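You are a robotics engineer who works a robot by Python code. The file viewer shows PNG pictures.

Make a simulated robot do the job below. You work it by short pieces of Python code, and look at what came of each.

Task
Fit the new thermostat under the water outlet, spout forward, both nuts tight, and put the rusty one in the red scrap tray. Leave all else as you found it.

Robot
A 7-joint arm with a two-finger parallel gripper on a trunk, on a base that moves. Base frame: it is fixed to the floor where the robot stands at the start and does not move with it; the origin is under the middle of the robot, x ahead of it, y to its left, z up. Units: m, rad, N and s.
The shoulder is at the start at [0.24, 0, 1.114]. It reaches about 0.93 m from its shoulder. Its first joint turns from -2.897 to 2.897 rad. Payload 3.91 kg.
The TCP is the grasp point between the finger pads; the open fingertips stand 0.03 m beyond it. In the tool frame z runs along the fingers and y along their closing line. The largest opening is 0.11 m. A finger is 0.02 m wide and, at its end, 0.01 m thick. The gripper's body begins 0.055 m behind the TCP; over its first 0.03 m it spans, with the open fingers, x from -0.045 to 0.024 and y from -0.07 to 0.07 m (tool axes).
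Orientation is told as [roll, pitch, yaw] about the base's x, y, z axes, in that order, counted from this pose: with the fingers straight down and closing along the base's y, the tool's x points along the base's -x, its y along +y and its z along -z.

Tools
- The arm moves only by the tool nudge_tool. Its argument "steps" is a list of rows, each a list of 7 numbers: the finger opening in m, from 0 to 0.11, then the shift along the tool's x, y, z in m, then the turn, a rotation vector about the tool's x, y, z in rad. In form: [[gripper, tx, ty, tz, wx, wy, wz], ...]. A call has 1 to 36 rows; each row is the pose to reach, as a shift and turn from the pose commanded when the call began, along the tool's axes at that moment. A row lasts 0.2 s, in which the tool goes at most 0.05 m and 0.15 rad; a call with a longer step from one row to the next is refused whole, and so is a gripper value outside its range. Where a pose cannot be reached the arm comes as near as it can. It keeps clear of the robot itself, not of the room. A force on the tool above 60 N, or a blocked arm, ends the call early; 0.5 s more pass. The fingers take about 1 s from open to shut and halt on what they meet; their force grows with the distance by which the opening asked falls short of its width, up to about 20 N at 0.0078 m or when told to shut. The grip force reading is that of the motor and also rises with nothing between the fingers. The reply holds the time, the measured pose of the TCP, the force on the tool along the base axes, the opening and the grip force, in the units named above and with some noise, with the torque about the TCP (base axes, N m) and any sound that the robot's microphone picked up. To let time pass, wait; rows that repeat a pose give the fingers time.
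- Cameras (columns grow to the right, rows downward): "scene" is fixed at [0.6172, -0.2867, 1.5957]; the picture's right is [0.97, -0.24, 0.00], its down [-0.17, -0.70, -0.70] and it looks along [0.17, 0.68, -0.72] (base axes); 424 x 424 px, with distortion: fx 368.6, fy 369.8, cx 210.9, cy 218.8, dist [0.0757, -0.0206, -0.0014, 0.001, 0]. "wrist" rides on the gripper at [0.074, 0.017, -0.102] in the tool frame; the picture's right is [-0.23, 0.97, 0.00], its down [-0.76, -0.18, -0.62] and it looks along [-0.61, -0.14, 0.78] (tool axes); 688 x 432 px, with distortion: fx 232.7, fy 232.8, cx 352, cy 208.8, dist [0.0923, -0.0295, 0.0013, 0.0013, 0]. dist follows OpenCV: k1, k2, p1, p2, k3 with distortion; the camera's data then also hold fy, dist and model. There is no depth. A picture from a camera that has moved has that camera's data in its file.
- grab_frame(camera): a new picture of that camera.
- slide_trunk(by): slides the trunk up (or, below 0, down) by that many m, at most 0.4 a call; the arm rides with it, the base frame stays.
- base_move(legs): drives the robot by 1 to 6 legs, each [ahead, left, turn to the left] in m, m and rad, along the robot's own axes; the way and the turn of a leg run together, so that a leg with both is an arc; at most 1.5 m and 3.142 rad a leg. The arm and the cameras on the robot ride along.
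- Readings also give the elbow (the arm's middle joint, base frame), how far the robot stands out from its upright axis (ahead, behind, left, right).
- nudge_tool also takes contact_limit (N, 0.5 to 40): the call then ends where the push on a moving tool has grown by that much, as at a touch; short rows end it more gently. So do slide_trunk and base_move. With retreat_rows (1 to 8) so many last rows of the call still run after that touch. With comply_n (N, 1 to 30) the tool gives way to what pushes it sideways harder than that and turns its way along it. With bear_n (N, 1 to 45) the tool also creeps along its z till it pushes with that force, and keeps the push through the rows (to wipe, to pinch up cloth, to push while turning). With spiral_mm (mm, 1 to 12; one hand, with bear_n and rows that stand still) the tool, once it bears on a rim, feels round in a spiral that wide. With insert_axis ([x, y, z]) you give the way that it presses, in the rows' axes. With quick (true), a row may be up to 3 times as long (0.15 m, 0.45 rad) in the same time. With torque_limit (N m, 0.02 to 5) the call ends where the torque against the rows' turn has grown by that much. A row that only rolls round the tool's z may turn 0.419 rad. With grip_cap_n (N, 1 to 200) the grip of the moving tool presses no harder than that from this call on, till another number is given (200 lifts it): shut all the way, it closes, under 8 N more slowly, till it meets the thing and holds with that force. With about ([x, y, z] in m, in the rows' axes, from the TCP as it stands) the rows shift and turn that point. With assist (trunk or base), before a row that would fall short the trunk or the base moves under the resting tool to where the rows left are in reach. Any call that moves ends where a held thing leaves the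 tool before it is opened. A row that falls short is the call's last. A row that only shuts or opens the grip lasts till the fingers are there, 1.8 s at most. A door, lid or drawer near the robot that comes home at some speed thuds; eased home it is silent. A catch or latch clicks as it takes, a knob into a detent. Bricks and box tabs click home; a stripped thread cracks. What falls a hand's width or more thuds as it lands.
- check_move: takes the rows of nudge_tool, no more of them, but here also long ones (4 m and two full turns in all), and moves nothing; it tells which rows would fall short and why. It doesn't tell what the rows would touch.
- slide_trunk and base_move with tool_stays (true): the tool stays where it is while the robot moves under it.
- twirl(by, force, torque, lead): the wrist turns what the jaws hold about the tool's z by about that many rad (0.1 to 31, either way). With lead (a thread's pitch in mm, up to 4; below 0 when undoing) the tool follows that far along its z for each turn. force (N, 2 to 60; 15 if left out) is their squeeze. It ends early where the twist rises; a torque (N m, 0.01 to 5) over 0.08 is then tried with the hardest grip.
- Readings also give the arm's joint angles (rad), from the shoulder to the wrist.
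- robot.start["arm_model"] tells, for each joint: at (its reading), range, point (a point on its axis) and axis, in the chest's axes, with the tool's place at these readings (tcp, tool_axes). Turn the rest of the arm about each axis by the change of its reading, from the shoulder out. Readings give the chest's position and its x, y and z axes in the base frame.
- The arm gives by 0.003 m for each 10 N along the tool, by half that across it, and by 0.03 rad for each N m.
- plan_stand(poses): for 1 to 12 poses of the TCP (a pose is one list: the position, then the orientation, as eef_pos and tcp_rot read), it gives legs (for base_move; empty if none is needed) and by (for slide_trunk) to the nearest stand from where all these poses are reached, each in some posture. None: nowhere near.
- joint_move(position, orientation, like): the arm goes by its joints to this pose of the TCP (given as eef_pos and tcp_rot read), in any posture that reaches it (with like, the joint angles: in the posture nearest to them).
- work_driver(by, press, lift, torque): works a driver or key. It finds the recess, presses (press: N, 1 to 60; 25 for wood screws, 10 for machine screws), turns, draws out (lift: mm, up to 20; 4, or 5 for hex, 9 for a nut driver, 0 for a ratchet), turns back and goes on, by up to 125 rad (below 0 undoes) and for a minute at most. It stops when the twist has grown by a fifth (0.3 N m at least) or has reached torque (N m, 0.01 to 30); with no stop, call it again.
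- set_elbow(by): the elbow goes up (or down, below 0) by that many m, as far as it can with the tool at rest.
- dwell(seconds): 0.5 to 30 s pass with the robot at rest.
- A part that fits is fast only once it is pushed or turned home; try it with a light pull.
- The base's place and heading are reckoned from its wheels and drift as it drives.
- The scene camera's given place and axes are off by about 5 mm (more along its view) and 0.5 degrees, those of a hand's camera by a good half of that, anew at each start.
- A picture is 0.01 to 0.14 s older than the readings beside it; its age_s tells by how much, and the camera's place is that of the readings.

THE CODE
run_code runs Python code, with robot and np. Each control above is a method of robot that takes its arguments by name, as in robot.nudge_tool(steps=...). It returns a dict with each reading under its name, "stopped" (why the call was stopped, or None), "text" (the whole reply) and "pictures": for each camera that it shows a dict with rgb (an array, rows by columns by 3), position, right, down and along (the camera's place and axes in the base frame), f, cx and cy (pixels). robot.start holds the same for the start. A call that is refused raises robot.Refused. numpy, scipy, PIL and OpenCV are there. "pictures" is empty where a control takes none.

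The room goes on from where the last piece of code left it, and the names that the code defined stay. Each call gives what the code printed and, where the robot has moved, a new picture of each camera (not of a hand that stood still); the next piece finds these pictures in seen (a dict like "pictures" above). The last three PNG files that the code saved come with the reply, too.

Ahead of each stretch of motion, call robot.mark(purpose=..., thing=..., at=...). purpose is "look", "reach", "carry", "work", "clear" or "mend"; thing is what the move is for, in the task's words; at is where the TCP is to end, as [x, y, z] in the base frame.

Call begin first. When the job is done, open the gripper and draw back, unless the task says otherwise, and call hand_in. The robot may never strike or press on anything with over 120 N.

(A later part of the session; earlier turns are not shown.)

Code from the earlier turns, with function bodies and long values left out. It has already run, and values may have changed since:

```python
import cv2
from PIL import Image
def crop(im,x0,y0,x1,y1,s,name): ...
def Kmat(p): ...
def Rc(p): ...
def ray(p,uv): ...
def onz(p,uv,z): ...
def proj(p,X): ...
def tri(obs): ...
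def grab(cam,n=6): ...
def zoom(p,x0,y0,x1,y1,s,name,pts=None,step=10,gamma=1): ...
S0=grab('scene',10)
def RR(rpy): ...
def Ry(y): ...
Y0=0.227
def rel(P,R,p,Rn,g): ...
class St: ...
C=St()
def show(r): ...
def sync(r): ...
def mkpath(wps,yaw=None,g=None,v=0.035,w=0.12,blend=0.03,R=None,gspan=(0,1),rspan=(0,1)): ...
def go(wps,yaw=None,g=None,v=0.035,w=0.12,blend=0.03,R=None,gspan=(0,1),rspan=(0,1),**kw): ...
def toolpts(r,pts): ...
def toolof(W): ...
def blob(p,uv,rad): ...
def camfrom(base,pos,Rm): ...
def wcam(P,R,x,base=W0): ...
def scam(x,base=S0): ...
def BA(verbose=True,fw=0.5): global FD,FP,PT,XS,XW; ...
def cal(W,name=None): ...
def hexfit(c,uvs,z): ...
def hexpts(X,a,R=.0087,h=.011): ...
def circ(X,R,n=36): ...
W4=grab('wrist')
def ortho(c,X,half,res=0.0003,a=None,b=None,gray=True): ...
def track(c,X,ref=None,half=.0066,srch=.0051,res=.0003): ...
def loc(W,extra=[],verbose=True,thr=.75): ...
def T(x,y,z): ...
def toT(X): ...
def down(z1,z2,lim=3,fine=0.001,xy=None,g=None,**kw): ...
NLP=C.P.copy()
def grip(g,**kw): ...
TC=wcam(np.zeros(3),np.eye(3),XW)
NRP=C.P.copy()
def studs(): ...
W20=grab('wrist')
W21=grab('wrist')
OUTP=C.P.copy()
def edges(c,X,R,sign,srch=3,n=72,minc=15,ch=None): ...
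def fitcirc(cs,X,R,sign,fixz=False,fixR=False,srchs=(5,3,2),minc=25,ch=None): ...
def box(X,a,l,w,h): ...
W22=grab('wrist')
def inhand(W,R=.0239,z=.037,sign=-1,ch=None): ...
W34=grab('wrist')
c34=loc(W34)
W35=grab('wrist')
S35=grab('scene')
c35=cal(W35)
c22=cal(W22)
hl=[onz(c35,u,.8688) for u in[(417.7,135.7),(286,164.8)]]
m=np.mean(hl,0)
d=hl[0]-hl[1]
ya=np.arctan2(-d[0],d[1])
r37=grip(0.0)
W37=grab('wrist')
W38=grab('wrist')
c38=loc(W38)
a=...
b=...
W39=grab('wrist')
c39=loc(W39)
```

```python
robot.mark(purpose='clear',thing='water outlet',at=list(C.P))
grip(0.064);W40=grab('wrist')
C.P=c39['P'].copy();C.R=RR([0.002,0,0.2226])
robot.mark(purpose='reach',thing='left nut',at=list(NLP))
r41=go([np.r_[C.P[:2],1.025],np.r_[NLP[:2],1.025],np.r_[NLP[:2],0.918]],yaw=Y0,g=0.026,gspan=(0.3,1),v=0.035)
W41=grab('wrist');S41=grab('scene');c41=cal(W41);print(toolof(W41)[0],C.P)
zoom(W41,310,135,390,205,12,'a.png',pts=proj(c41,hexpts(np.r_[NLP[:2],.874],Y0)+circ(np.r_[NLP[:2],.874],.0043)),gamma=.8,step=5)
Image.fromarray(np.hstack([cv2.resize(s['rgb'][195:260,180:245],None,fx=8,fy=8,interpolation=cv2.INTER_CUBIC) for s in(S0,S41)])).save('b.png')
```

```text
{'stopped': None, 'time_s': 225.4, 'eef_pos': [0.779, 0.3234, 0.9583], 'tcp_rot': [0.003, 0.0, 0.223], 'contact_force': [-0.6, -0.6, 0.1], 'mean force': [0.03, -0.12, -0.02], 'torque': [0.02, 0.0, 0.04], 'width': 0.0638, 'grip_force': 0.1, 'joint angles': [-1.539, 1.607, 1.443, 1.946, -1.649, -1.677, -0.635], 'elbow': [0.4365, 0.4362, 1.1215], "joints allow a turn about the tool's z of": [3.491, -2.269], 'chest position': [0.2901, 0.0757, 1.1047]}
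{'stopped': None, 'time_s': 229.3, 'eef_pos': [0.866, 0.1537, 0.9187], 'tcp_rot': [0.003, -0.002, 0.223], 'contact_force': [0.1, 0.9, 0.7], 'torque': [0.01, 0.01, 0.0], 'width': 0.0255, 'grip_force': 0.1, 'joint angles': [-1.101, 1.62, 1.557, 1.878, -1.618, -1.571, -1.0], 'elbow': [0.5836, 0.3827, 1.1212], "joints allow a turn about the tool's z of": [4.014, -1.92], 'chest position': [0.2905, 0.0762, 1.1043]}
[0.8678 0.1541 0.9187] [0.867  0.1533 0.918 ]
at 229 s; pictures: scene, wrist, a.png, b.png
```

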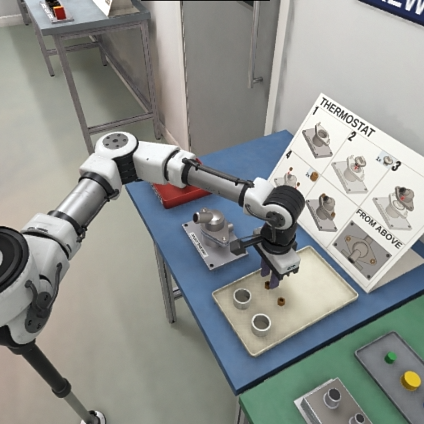

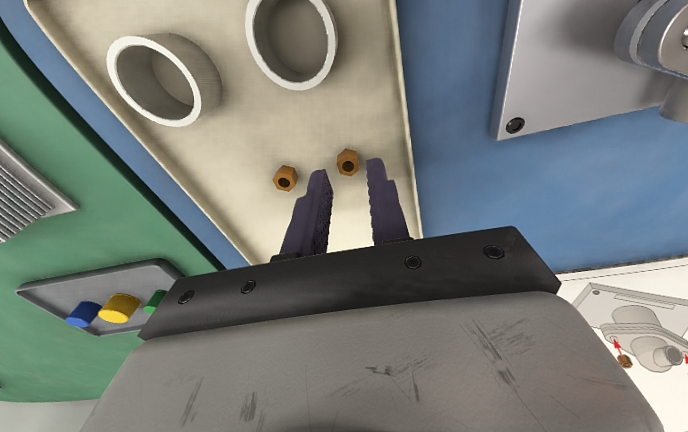

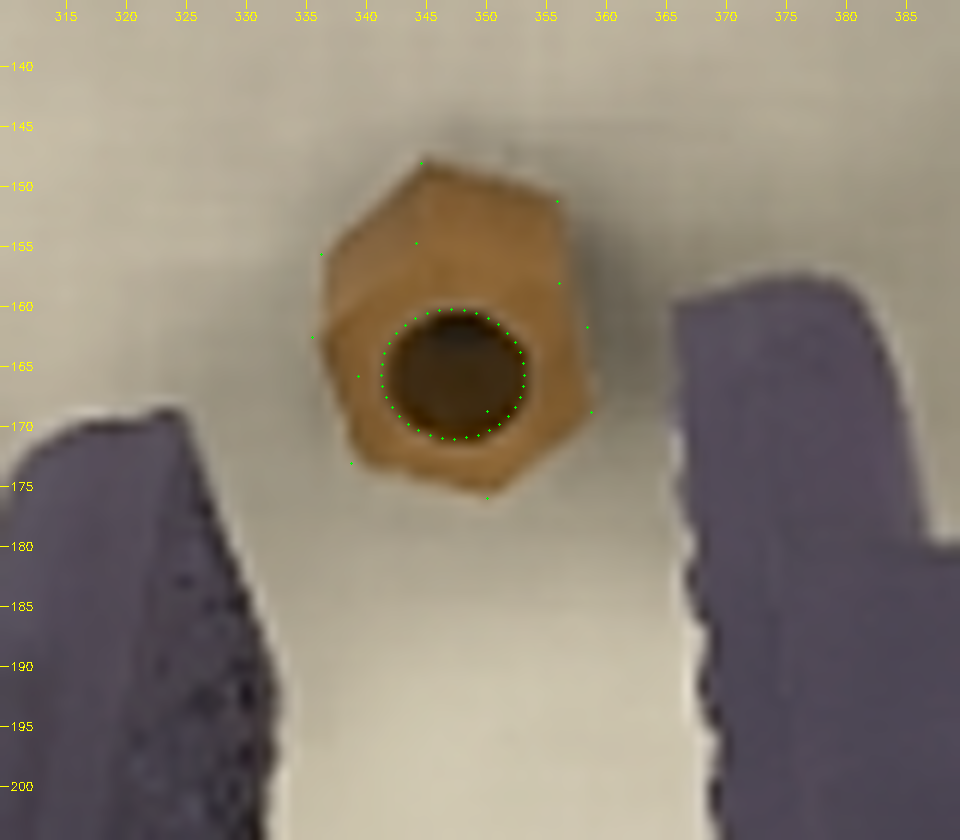

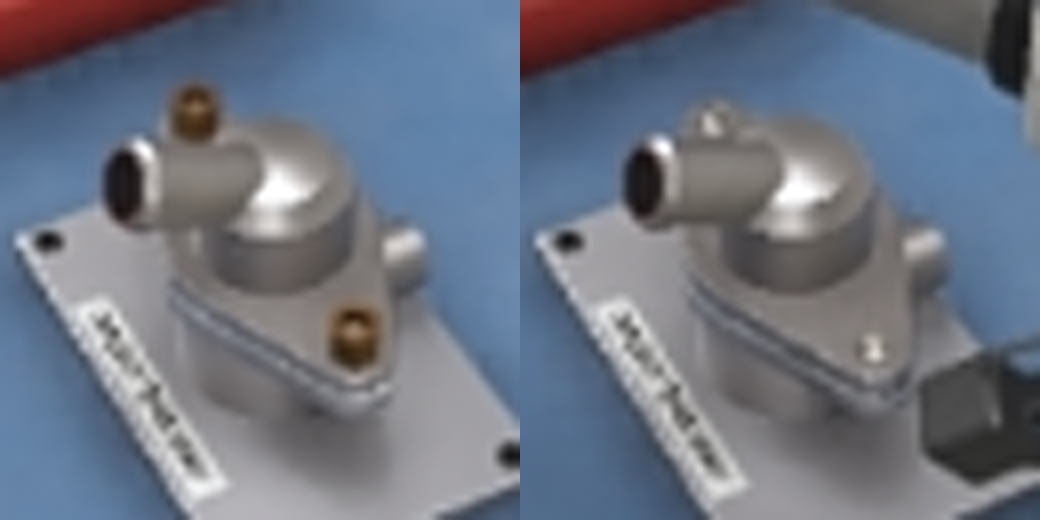

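```python
m=onz(c41,(347.6,165.9),.874);C.P=toolof(W41)[0];print(m)
r42=go([np.r_[m[:2],0.8955]],v=0.01,contact_limit=5)
r43=grip(0.0);W43=grab('wrist')
assert 0.013<r43['width']<0.0155
nL=PT['nL'].copy()
robot.mark(purpose='carry',thing='left nut',at=[nL[0],nL[1],0.961])
r44=go([np.r_[C.P[:2],1.03],np.r_[nL[:2],1.03],np.r_[nL[:2],0.985]],yaw=Y0,v=0.035)
W44=grab('wrist');c44=loc(W44)
zoom(W44,310,135,390,205,12,'a.png',pts=np.vstack([proj(c44,studs()),proj(TC,circ([0,0,.0215],.0043))]),gamma=.8,step=5)
print(toolof(W43)[0])
```

```text
[0.8671 0.1535 0.874 ]
{'stopped': None, 'time_s': 230.8, 'eef_pos': [0.8658, 0.1529, 0.8957], 'tcp_rot': [0.003, -0.002, 0.223], 'contact_force': [0.2, 0.5, -0.3], 'torque': [0.01, 0.0, -0.04], 'width': 0.0255, 'grip_force': 0.2, 'joint angles': [-1.101, 1.585, 1.593, 1.883, -1.574, -1.546, -1.005], 'elbow': [0.5838, 0.3819, 1.1063], "joints allow a turn about the tool's z of": [4.014, -1.92], 'chest position': [0.2906, 0.0762, 1.1043]}
{'stopped': None, 'time_s': 231.8, 'eef_pos': [0.8659, 0.1532, 0.8957], 'tcp_rot': [-0.007, 0.002, 0.225], 'contact_force': [0.8, 0.0, 0.8], 'mean force': [0.09, -0.14, 0.0], 'torque': [-0.01, 0.01, 0.02], 'width': 0.0144, 'grip_force': 20.2, 'joint angles': [-1.103, 1.581, 1.59, 1.88, -1.58, -1.546, -0.998], 'elbow': [0.5827, 0.3795, 1.1099], "joints allow a turn about the tool's z of": [4.014, -1.92], 'chest position': [0.2905, 0.0762, 1.1043]}
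{'stopped': None, 'time_s': 236.3, 'eef_pos': [0.7655, 0.3769, 0.9832], 'tcp_rot': [0.0, -0.003, 0.222], 'contact_force': [0.2, 0.7, -0.1], 'torque': [-0.01, -0.01, 0.0], 'width': 0.0144, 'grip_force': 19.9, 'joint angles': [-1.614, 1.672, 1.429, 1.864, -1.709, -1.674, -0.487], 'elbow': [0.4117, 0.434, 1.1463], "joints allow a turn about the tool's z of": [3.491, -2.443], 'chest position': [0.2906, 0.0762, 1.1047]}
loc n 7 cost 0.3 cam-read [0.7649 0.3743 0.9843] true [0.7648 0.375  0.9834] d [-0.0001  0.0007 -0.0009 -0.     -0.      0.0006] rpy [ 0.0009 -0.0029  0.2237]
[0.8669 0.1536 0.895 ]
at 236 s; pictures: scene, wrist, a.png
```

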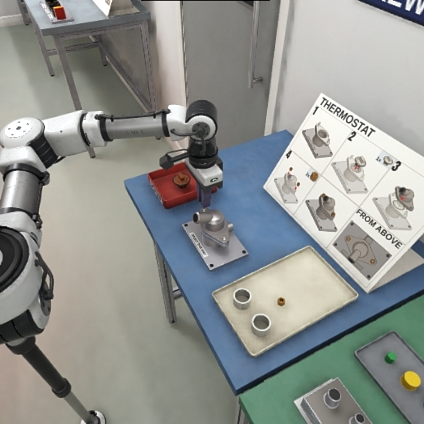

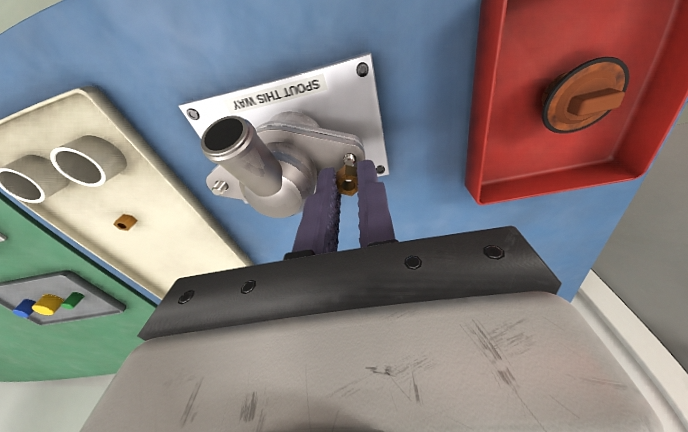

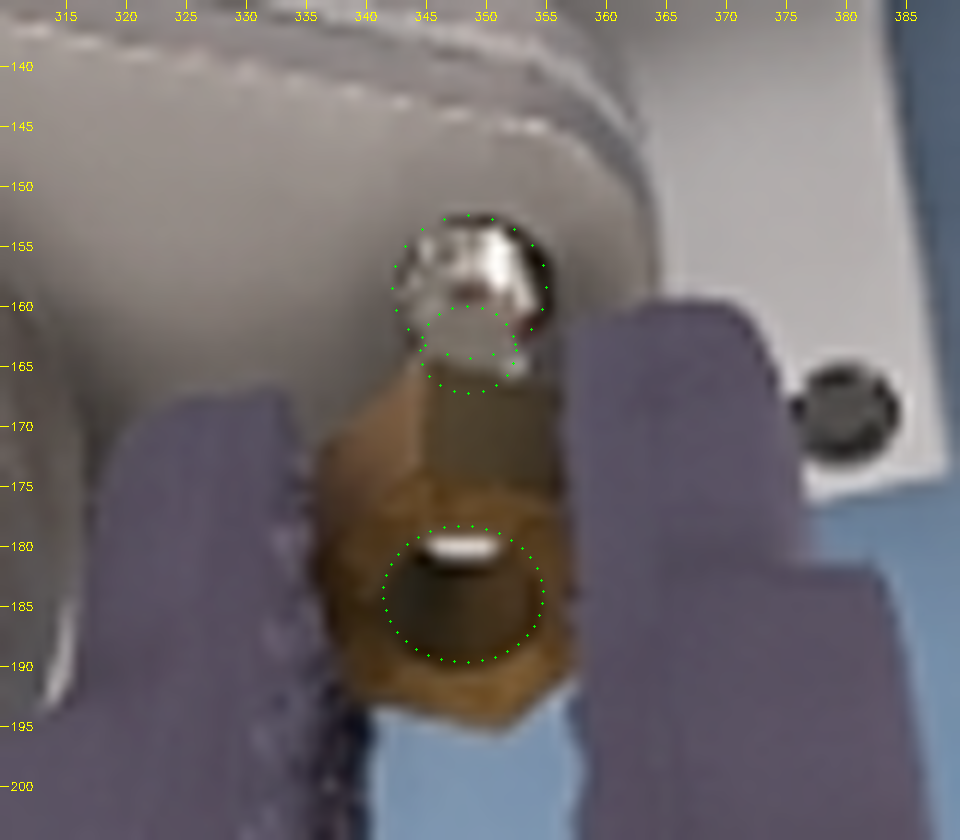

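```python
C.P=c44['P'].copy()
r45=down(0.968,0.956,xy=[0.7662,0.3751],lim=3,fine=0.0008)
W45=grab('wrist');c45=loc(W45)
zoom(W45,310,135,390,205,12,'a.png',pts=np.vstack([proj(c45,studs()),proj(TC,circ([0,0,.0215],.0043))]),gamma=.8,step=5)
```

```text
camread [0.7668 0.3756 0.9611]
{'stopped': "stopped in row 15: the force on the tool changed by as much as was asked; the commanded pose now lies on the row's line, as far along as the tool got", 'time_s': 239.8, 'eef_pos': [0.7656, 0.3757, 0.9616], 'tcp_rot': [0.0, -0.003, 0.222], 'contact_force': [-0.4, 0.6, 0.0], 'torque': [0.0, 0.05, -0.02], 'width': 0.0144, 'grip_force': 20.3, 'joint angles': [-1.614, 1.648, 1.47, 1.873, -1.674, -1.644, -0.489], 'elbow': [0.4104, 0.4365, 1.1351], "joints allow a turn about the tool's z of": [3.491, -2.443], 'chest position': [0.2911, 0.0756, 1.1048], 'stopped in row 15': "the force on the tool changed by as much as was asked; the commanded pose now lies on the row's line, as far along as the tool got"}
loc n 7 cost 0.3 cam-read [0.7668 0.3756 0.9611] true [0.7656 0.375  0.9614] d [-0.0012 -0.0007  0.0003 -0.      0.      0.0005] rpy [ 0.0012 -0.0024  0.2239]
at 240 s; pictures: scene, wrist, a.png
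```

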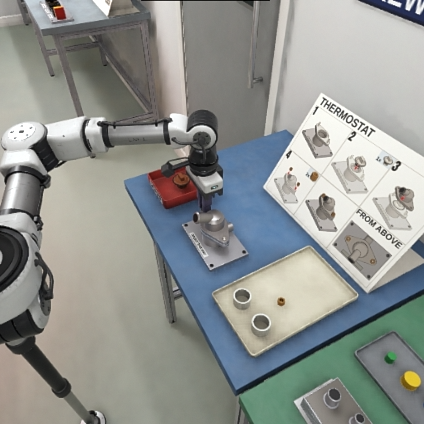

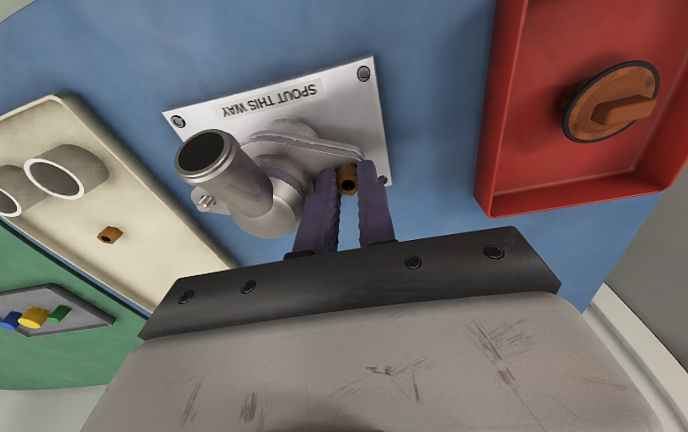

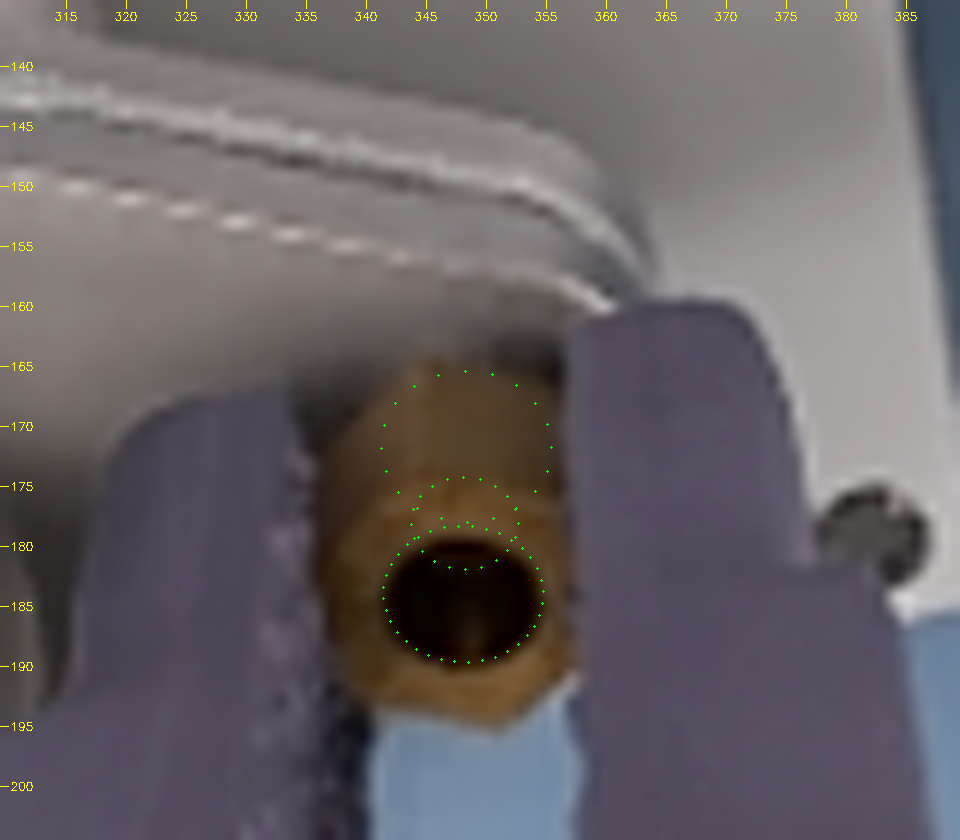

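```python
robot.mark(purpose='work',thing='left nut',at=[nL[0],nL[1],0.9555])
def start_thread(n=9):
    r=robot.nudge_tool(steps=[[0,0,0,0.00075*(i+1)/9,0,0,np.pi*(i+1)/9] for i in range(n)],bear_n=4,torque_limit=0.2);print(r['text']);return r
r46=start_thread()
W46=grab('wrist');print(toolof(W46)[0])
zoom(W46,310,135,390,205,12,'a.png',pts=proj(TC,circ([0,0,.0215],.0043)),gamma=.8,step=5)
```

```text
time_s: 242.2
eef_pos: [0.7647, 0.3758, 0.9614]
tcp_rot: [-0.001, -0.002, -2.913]
contact_force: [-4.4, 1.5, 1.8]
torque: [-0.06, -0.01, 0.04]
width: 0.0144
grip_force: 20.2
joint angles: [-1.59, 1.499, 1.361, 1.873, -1.564, -1.794, 2.641]
elbow: [0.4199, 0.4342, 1.0865]
joints allow a turn about the tool's z of: [0.349, -5.585]
trunk travel left (down, up): [-0.621, 0.062]
robot x, y, heading: [0.1474, 0.0769, 0.002]
stands out: [0.716, 0.34, 0.421, 0.34]
chest position: [0.2908, 0.0756, 1.1048]
chest axes: [[1.0, 0.0007, 0.0004], [-0.0007, 1.0, 0.0], [-0.0004, 0.0, 1.0]]
[0.764  0.3732 0.9612]
at 242 s; pictures: scene, wrist, a.png
```

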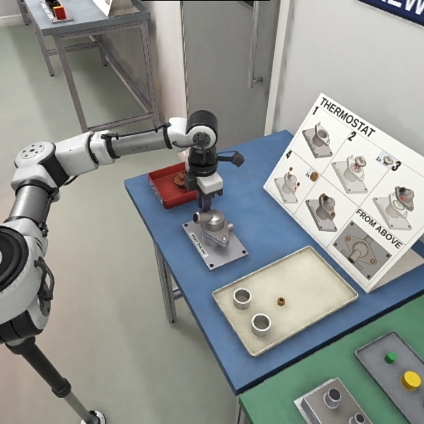

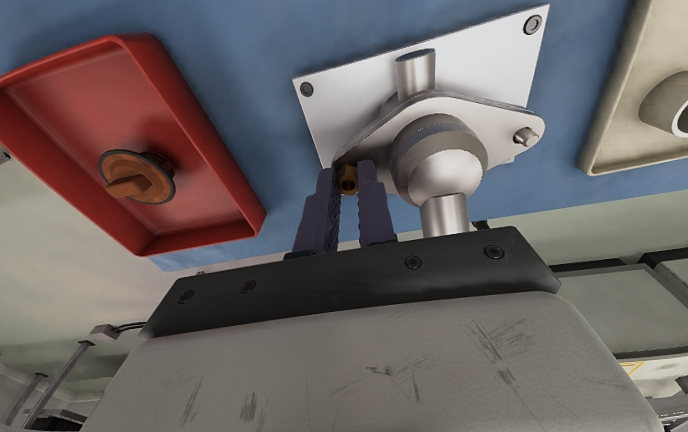

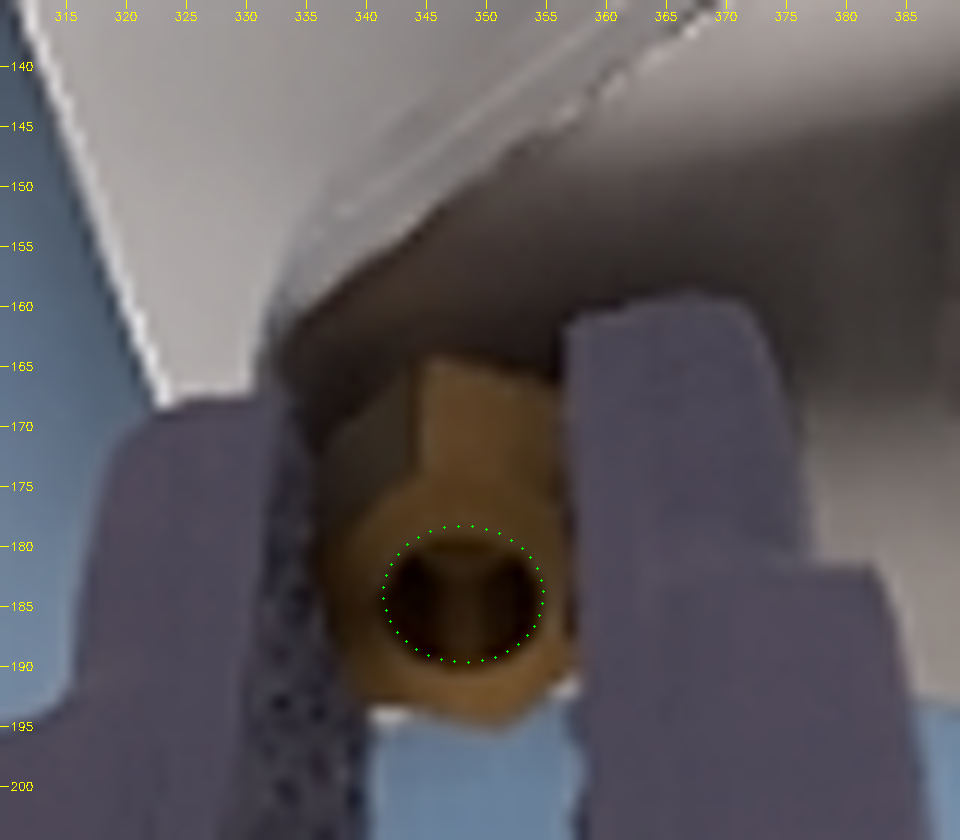

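```python
r47=robot.twirl(by=9.42,force=20,torque=0.08,lead=1.5); print(r47['text'])
W47=grab('wrist');print(toolof(W47)[0])
zoom(W47,310,135,390,205,12,'a.png',pts=proj(TC,circ([0,0,.0215],.0043)),gamma=.6,step=5)
```

```text
time_s: 264.7
eef_pos: [0.7649, 0.3754, 0.9591]
tcp_rot: [0.001, -0.008, -2.913]
contact_force: [0.4, 0.5, -0.7]
mean force: [-0.25, 0.14, -0.02]
torque: [0.01, -0.02, 0.04]
width: 0.0231
grip_force: 0.0
joint angles: [-1.525, 1.29, 1.192, 1.868, -1.396, -2.014, 2.663]
elbow: [0.4409, 0.4229, 1.0201]
trunk travel left (down, up): [-0.621, 0.062]
robot x, y, heading: [0.1474, 0.0769, 0.002]
stands out: [0.717, 0.34, 0.414, 0.34]
chest position: [0.2908, 0.075, 1.1075]
chest axes: [[1.0, 0.0007, 0.0], [-0.0007, 1.0, 0.0], [0.0, 0.0, 1.0]]
fingers rolled: 9.425
strokes: 4
[0.7638 0.3739 0.9582]
at 265 s; pictures: scene, wrist, a.png
```

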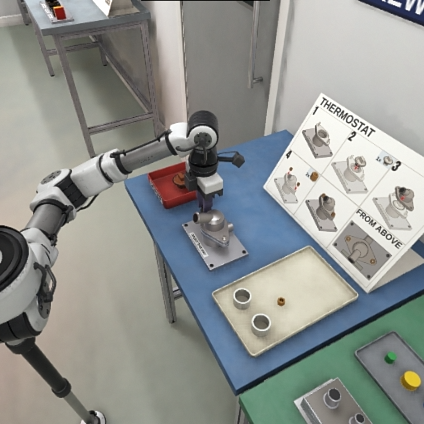

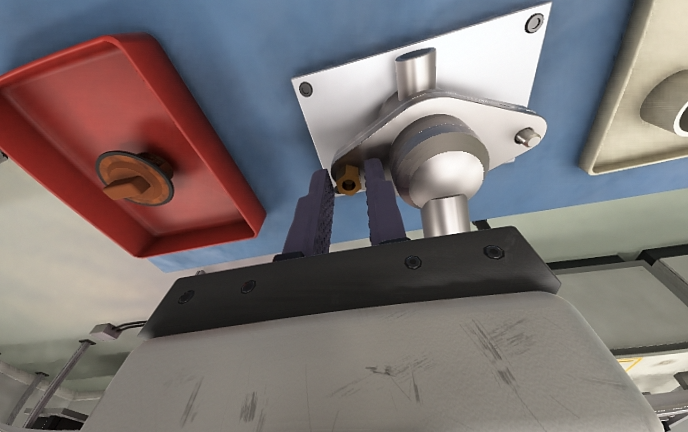

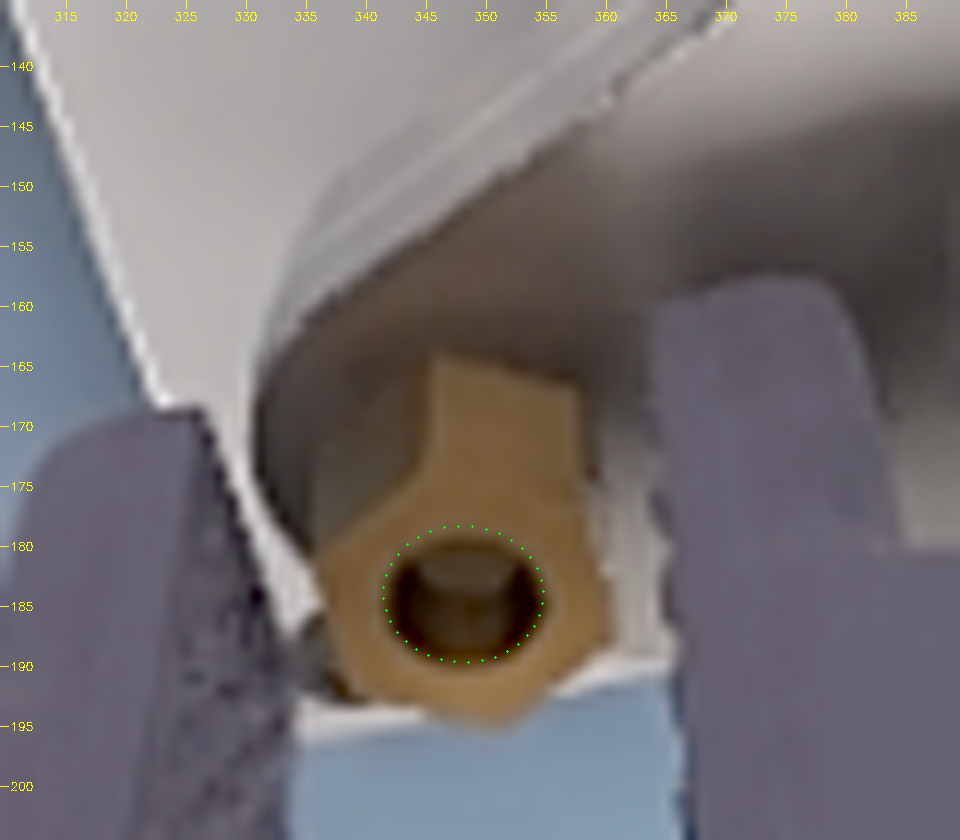

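```python
r48=robot.twirl(by=18.85,force=20,torque=0.4,lead=1.5); print(r48['text'])
W48=grab('wrist');print(toolof(W48)[0])
zoom(W48,310,135,390,205,12,'a.png',pts=proj(TC,circ([0,0,.0215],.0043)),gamma=.6,step=5)
```

```text
time_s: 310.3
eef_pos: [0.7655, 0.3738, 0.9584]
tcp_rot: [-0.001, -0.004, 0.618]
contact_force: [0.3, 0.2, 0.0]
mean force: [-0.05, -0.28, -0.13]
torque: [0.02, 0.01, -0.02]
width: 0.0236
grip_force: 0.1
joint angles: [-1.524, 1.262, 1.175, 1.88, -1.37, -2.026, -0.864]
elbow: [0.4408, 0.4195, 1.0106]
trunk travel left (down, up): [-0.621, 0.061]
robot x, y, heading: [0.1474, 0.0769, 0.002]
stands out: [0.666, 0.34, 0.412, 0.34]
chest position: [0.2908, 0.075, 1.1075]
chest axes: [[1.0, 0.0007, 0.0], [-0.0007, 1.0, 0.0], [0.0, 0.0, 1.0]]
fingers rolled: 16.179
strokes: 8
stopped: it turns too hard, or the strokes slip, at about 0.24 N m
[0.7652 0.3747 0.9588]
at 310 s; pictures: scene, wrist, a.png
```

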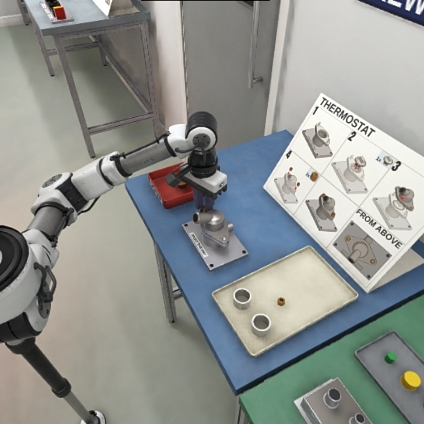

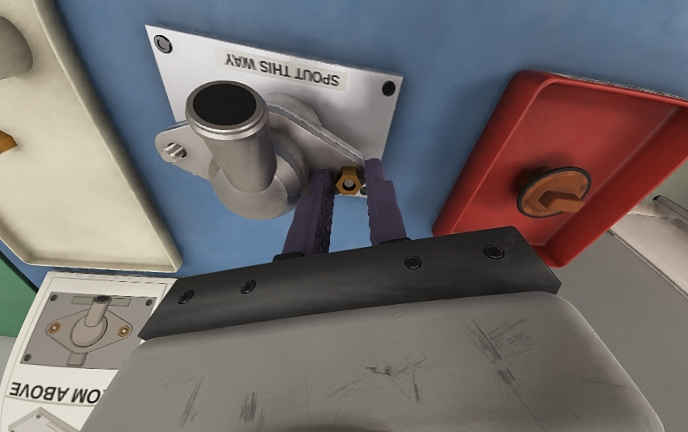

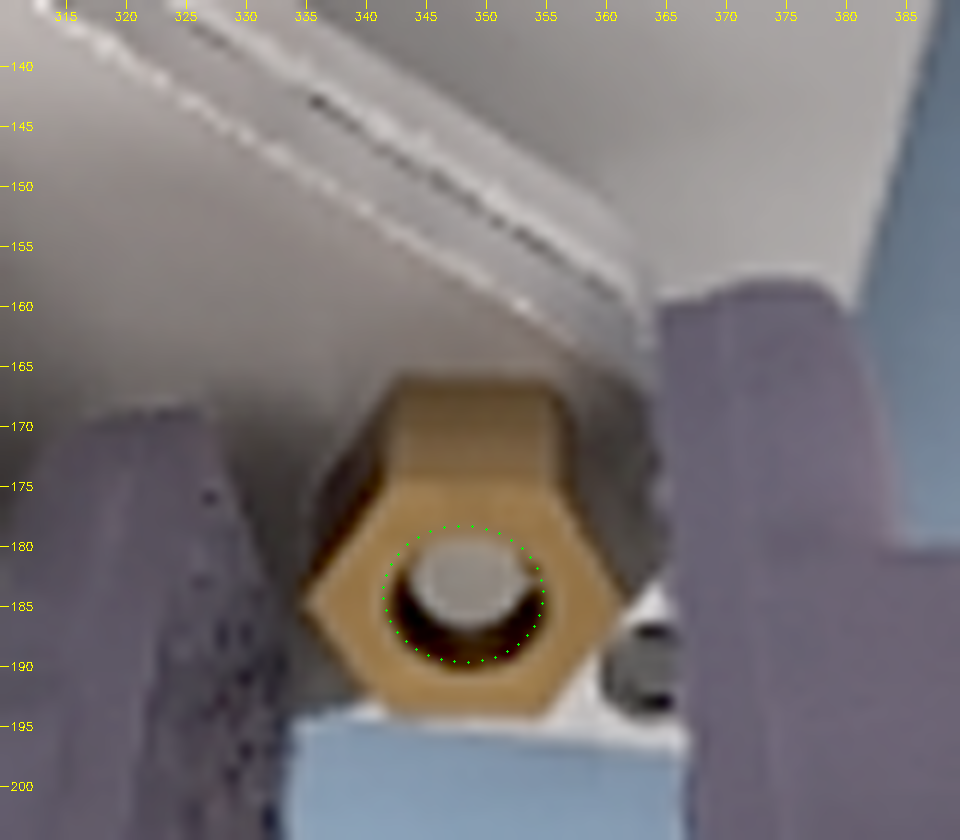

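```python
c48=loc(W48);c4=loc(W4)
for c,u in[(c4,(347.9,183.6)),(c48,(348.4,184.7))]:
    print([ (z,np.round(proj(c,np.r_[nL[:2],z])[0]-u,1).tolist()) for z in(.933,.934,.935,.936)])
print(hexfit(c48,[(341.8,174.5),(355.2,174.4),(361.8,184.7),(354.5,194.3),(342,194.3),(334.9,184.7)],.934))
ims=[ortho(c,np.r_[nL[:2],.934],.02,.00008,gray=False) for c in(c4,c48)]
Image.fromarray((255*(np.hstack(ims)/255.)**.7).astype(np.uint8)).save('a.png')
```

```text
loc n 7 cost 0.9 cam-read [0.7652 0.3747 0.9588] true [0.7647 0.3742 0.9575] d [-0.0005 -0.0005 -0.0013  0.0002  0.0001  0.0004] rpy [-0.0012 -0.0038  0.617 ]
loc n 7 cost 0.2 cam-read [0.7662 0.3759 0.9555] true [0.7668 0.3751 0.9555] d [ 0.0005 -0.0008 -0.0001  0.     -0.     -0.0005] rpy [-0.0034 -0.0008  0.2305]
[(0.933, [0.1, -1.0]), (0.934, [0.0, -0.1]), (0.935, [0.0, 0.7]), (0.936, [-0.0, 1.6])]
[(0.933, [-0.0, -0.9]), (0.934, [-0.1, -0.1]), (0.935, [-0.1, 0.8]), (0.936, [-0.1, 1.6])]
(array([0.7663, 0.375 , 0.934 ]), np.float64(0.00879935728836711), np.float64(-0.1435354988529153))
at 310 s; pictures: a.png
```

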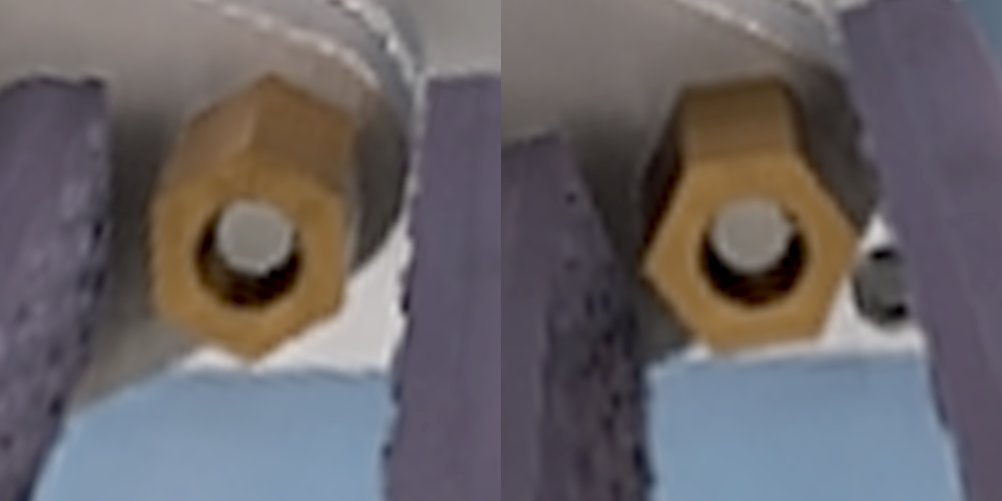

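```python
C.P=c48['P'].copy();C.R=RR([-0.001,-0.003,0.6175]);C.g=0.0236
robot.mark(purpose='reach',thing='right nut',at=list(NRP))
r49=go([np.r_[C.P[:2],1.03],np.r_[NRP[:2],1.03],np.r_[NRP[:2],0.918]],yaw=0.23,g=0.027,gspan=(0.1,1),rspan=(0.25,0.8),v=0.04,blend=0.04)
W49=grab('wrist');c49=cal(W49);print(toolof(W49)[0],C.P)
u=blob(W49,proj(c49,np.r_[NRP[:2],.874])[0],8);m=onz(c49,u,.874);print(u,m)
zoom(W49,310,135,390,205,12,'a.png',pts=proj(c49,hexpts(m,Y0)+circ(m,.0043)),gamma=.8,step=5)
```

```text
{'stopped': None, 'time_s': 314.6, 'eef_pos': [0.8772, 0.1048, 0.9175], 'tcp_rot': [0.003, 0.003, 0.231], 'contact_force': [0.6, -0.3, 0.2], 'torque': [0.02, -0.06, 0.0], 'width': 0.0268, 'grip_force': 0.0, 'joint angles': [-0.986, 1.616, 1.564, 1.854, -1.62, -1.567, -1.098], 'elbow': [0.6202, 0.3536, 1.1247], "joints allow a turn about the tool's z of": [4.014, -1.92], 'chest position': [0.2915, 0.0761, 1.1076]}
[0.8785 0.1036 0.9186] [0.8783 0.1045 0.918 ]
[348.7059 169.2598] [0.8802 0.1036 0.874 ]
at 315 s; pictures: scene, wrist, a.png
```

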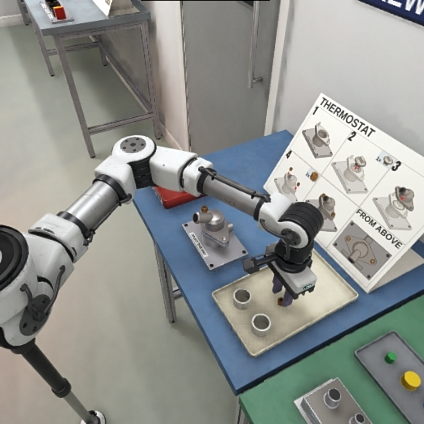

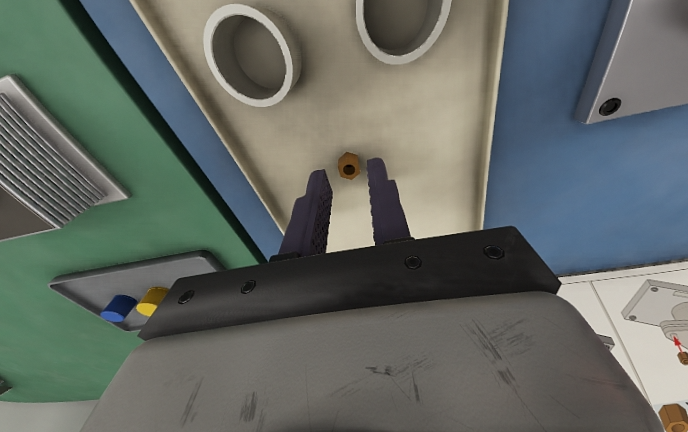

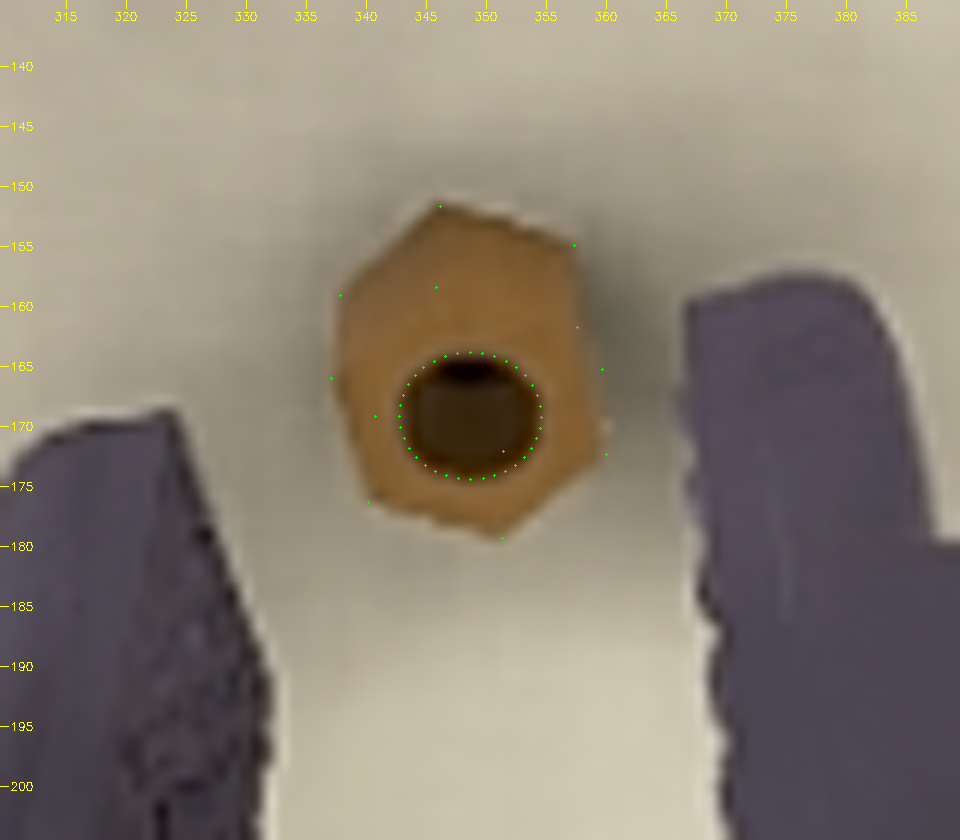

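```python
C.P=toolof(W49)[0]+[0.0002,0,-0.0003]
r50=go([np.r_[m[:2],0.8955]],v=0.01,contact_limit=5)
r51=grip(0.0);W51=grab('wrist')
assert 0.013<r51['width']<0.0155
nR=PT['nR'].copy()
robot.mark(purpose='carry',thing='right nut',at=[nR[0],nR[1],0.961])
r52=go([np.r_[C.P[:2],1.008],np.r_[nR[:2],1.008],np.r_[nR[:2],0.985]],yaw=Y0,v=0.03)
W52=grab('wrist');c52=loc(W52)
zoom(W52,310,135,390,205,12,'a.png',pts=np.vstack([proj(c52,studs()),proj(TC,circ([0,0,.0215],.0043))]),gamma=.8,step=5)
print(toolof(W51)[0])
```

```text
{'stopped': None, 'time_s': 316.1, 'eef_pos': [0.8802, 0.1047, 0.8962], 'tcp_rot': [0.003, 0.003, 0.231], 'contact_force': [-0.1, -0.6, -0.6], 'torque': [-0.02, -0.05, 0.02], 'width': 0.0268, 'grip_force': 0.0, 'joint angles': [-0.979, 1.6, 1.607, 1.845, -1.592, -1.531, -1.094], 'elbow': [0.6188, 0.354, 1.1139], "joints allow a turn about the tool's z of": [4.014, -1.92], 'chest position': [0.2913, 0.0751, 1.1064]}
{'stopped': None, 'time_s': 316.9, 'eef_pos': [0.8802, 0.1047, 0.8961], 'tcp_rot': [0.003, 0.003, 0.231], 'contact_force': [-0.5, 0.5, -0.2], 'mean force': [0.1, -0.06, 0.0], 'torque': [-0.03, 0.0, 0.0], 'width': 0.0142, 'grip_force': 20.1, 'joint angles': [-0.979, 1.6, 1.607, 1.845, -1.592, -1.531, -1.094], 'elbow': [0.6208, 0.3553, 1.114], "joints allow a turn about the tool's z of": [4.014, -1.92], 'chest position': [0.2912, 0.0752, 1.1064]}
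{'stopped': None, 'time_s': 321.1, 'eef_pos': [0.7901, 0.2698, 0.9848], 'tcp_rot': [0.003, 0.003, 0.231], 'contact_force': [0.6, 0.2, 0.0], 'torque': [-0.02, -0.01, -0.01], 'width': 0.0142, 'grip_force': 19.6, 'joint angles': [-1.45, 1.66, 1.405, 1.984, -1.721, -1.689, -0.778], 'elbow': [0.4676, 0.4306, 1.1455], "joints allow a turn about the tool's z of": [3.665, -2.269], 'chest position': [0.2913, 0.0752, 1.1063]}
loc n 7 cost 5.1 cam-read [0.7895 0.2704 0.9843] true [0.7905 0.2698 0.9847] d [ 0.001  -0.0006  0.0004  0.0005  0.0001  0.0001] rpy [0.0017 0.0035 0.2304]
[0.88   0.103  0.8949]
at 321 s; pictures: scene, wrist, a.png
```

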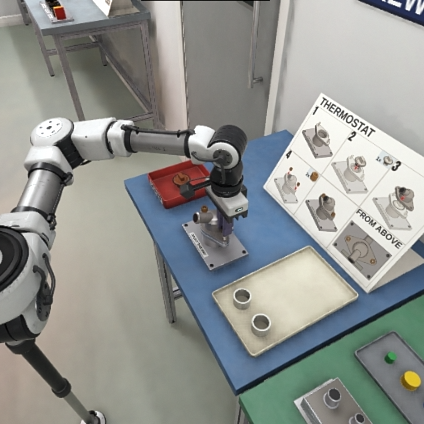

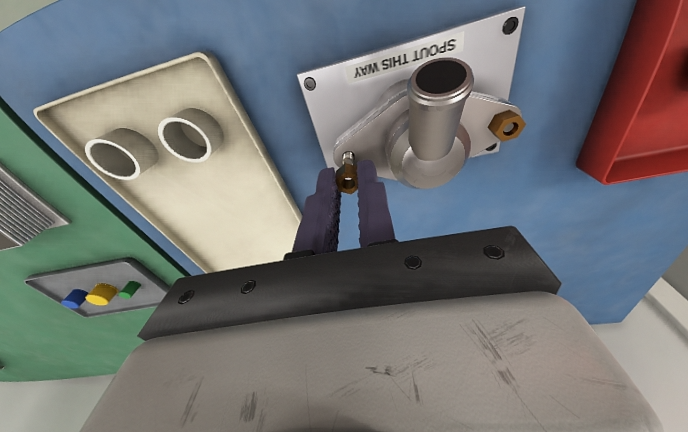

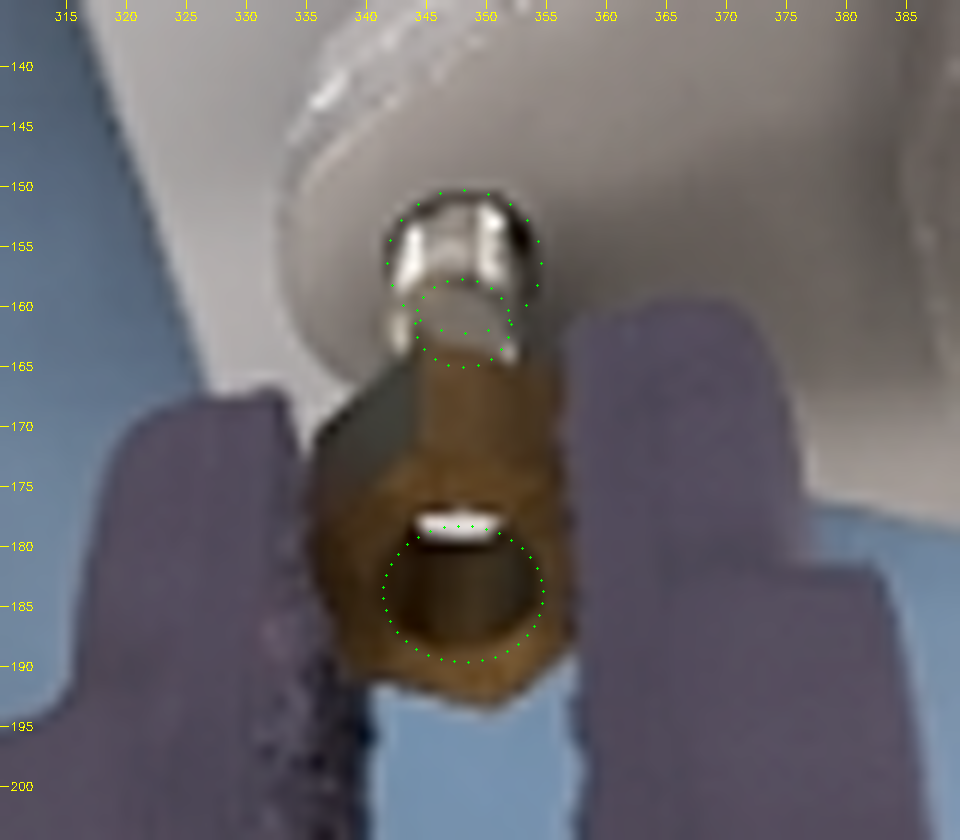

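```python
off=onz(TC,(347.7,182.5),.022);st=onz(c52,(347.8,161.9),.9317);print(off,st)
tgt=st-c52['R']@np.r_[off[:2],.0325];print(tgt)
C.P=c52['P'].copy()
r53=down(0.968,0.956,xy=tgt[:2],lim=3,fine=0.0008)
W53=grab('wrist');c53=loc(W53)
zoom(W53,310,135,390,205,12,'a.png',pts=np.vstack([proj(c53,studs()),proj(TC,circ([0,0,.0215],.0043))]),gamma=.8,step=5)
```

```text
[ 0.0009 -0.0001  0.022 ] [0.7907 0.2691 0.9317]
[0.7917 0.2694 0.9642]
camread [0.7917 0.2707 0.9625]
{'stopped': "stopped in row 16: the force on the tool changed by as much as was asked; the commanded pose now lies on the row's line, as far along as the tool got", 'time_s': 324.8, 'eef_pos': [0.7929, 0.2699, 0.9629], 'tcp_rot': [0.003, 0.003, 0.231], 'contact_force': [-0.1, 0.4, 0.1], 'torque': [0.01, -0.06, 0.03], 'width': 0.0142, 'grip_force': 19.9, 'joint angles': [-1.45, 1.625, 1.442, 1.993, -1.676, -1.669, -0.782], 'elbow': [0.4677, 0.4262, 1.128], "joints allow a turn about the tool's z of": [3.665, -2.269], 'chest position': [0.2912, 0.0752, 1.1063], 'stopped in row 16': "the force on the tool changed by as much as was asked; the commanded pose now lies on the row's line, as far along as the tool got"}
loc n 7 cost 5.3 cam-read [0.7917 0.2707 0.9625] true [0.7915 0.269  0.9623] d [-0.0002 -0.0017 -0.0001  0.0006  0.0001  0.    ] rpy [0.0029 0.0012 0.2307]
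at 325 s; pictures: scene, wrist, a.png
```

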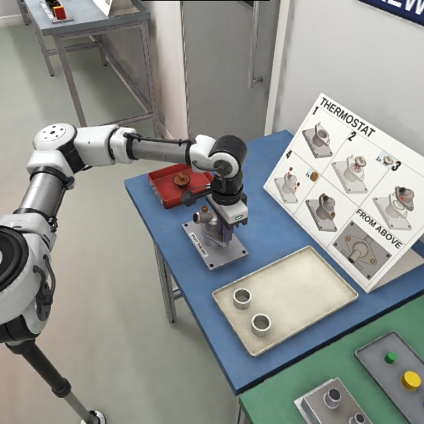

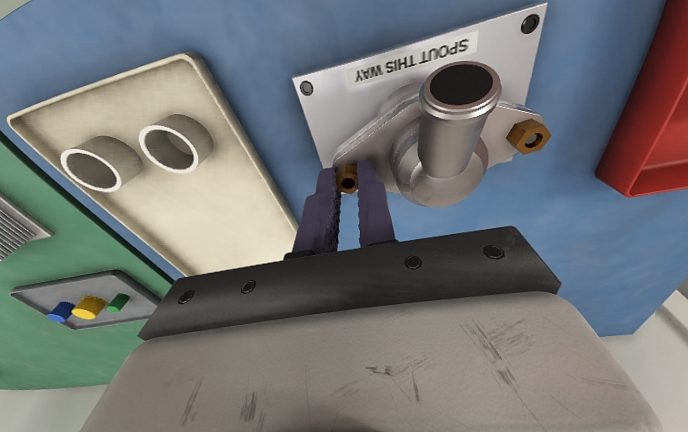

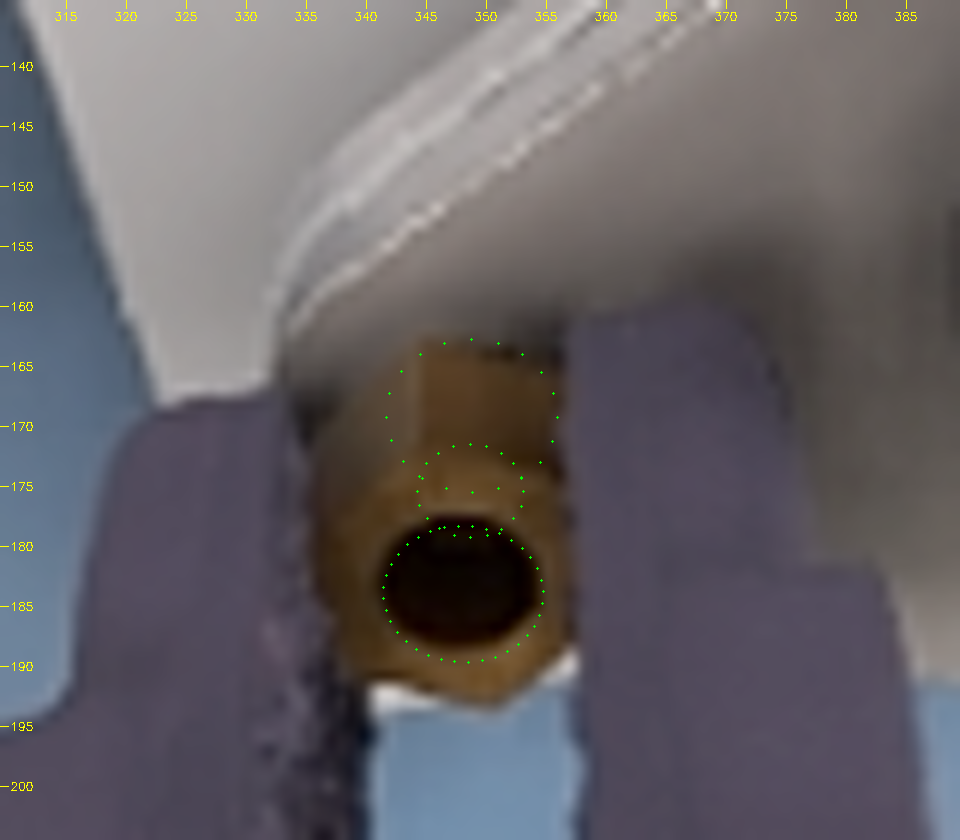

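```python
robot.mark(purpose='work',thing='right nut',at=[nR[0],nR[1],0.956])
r54=robot.nudge_tool(steps=[[0,0,0,0.00075*(i+1)/9,0,0,np.pi*(i+1)/9] for i in range(9)],bear_n=4,torque_limit=0.2,about=[0.0008,0,0]);print(r54['text'])
W54=grab('wrist');print(toolof(W54)[0])
zoom(W54,310,135,390,205,12,'a.png',pts=proj(TC,circ([0,0,.0215],.0043)),gamma=.7,step=5)
```

```text
time_s: 327.2
eef_pos: [0.79, 0.2701, 0.961]
tcp_rot: [0.001, 0.0, -2.923]
contact_force: [-3.9, -2.2, 4.1]
torque: [0.01, -0.02, 0.0]
width: 0.0142
grip_force: 19.8
joint angles: [-1.429, 1.471, 1.342, 2.002, -1.576, -1.817, 2.36]
elbow: [0.4737, 0.429, 1.0772]
joints allow a turn about the tool's z of: [0.524, -5.411]
trunk travel left (down, up): [-0.621, 0.061]
robot x, y, heading: [0.1474, 0.0769, 0.002]
stands out: [0.739, 0.34, 0.42, 0.34]
chest position: [0.2899, 0.0753, 1.1049]
chest axes: [[1.0, 0.0008, 0.0006], [-0.0008, 1.0, 0.0002], [-0.0006, -0.0002, 1.0]]
[0.7877 0.2685 0.9621]
at 327 s; pictures: scene, wrist, a.png
```

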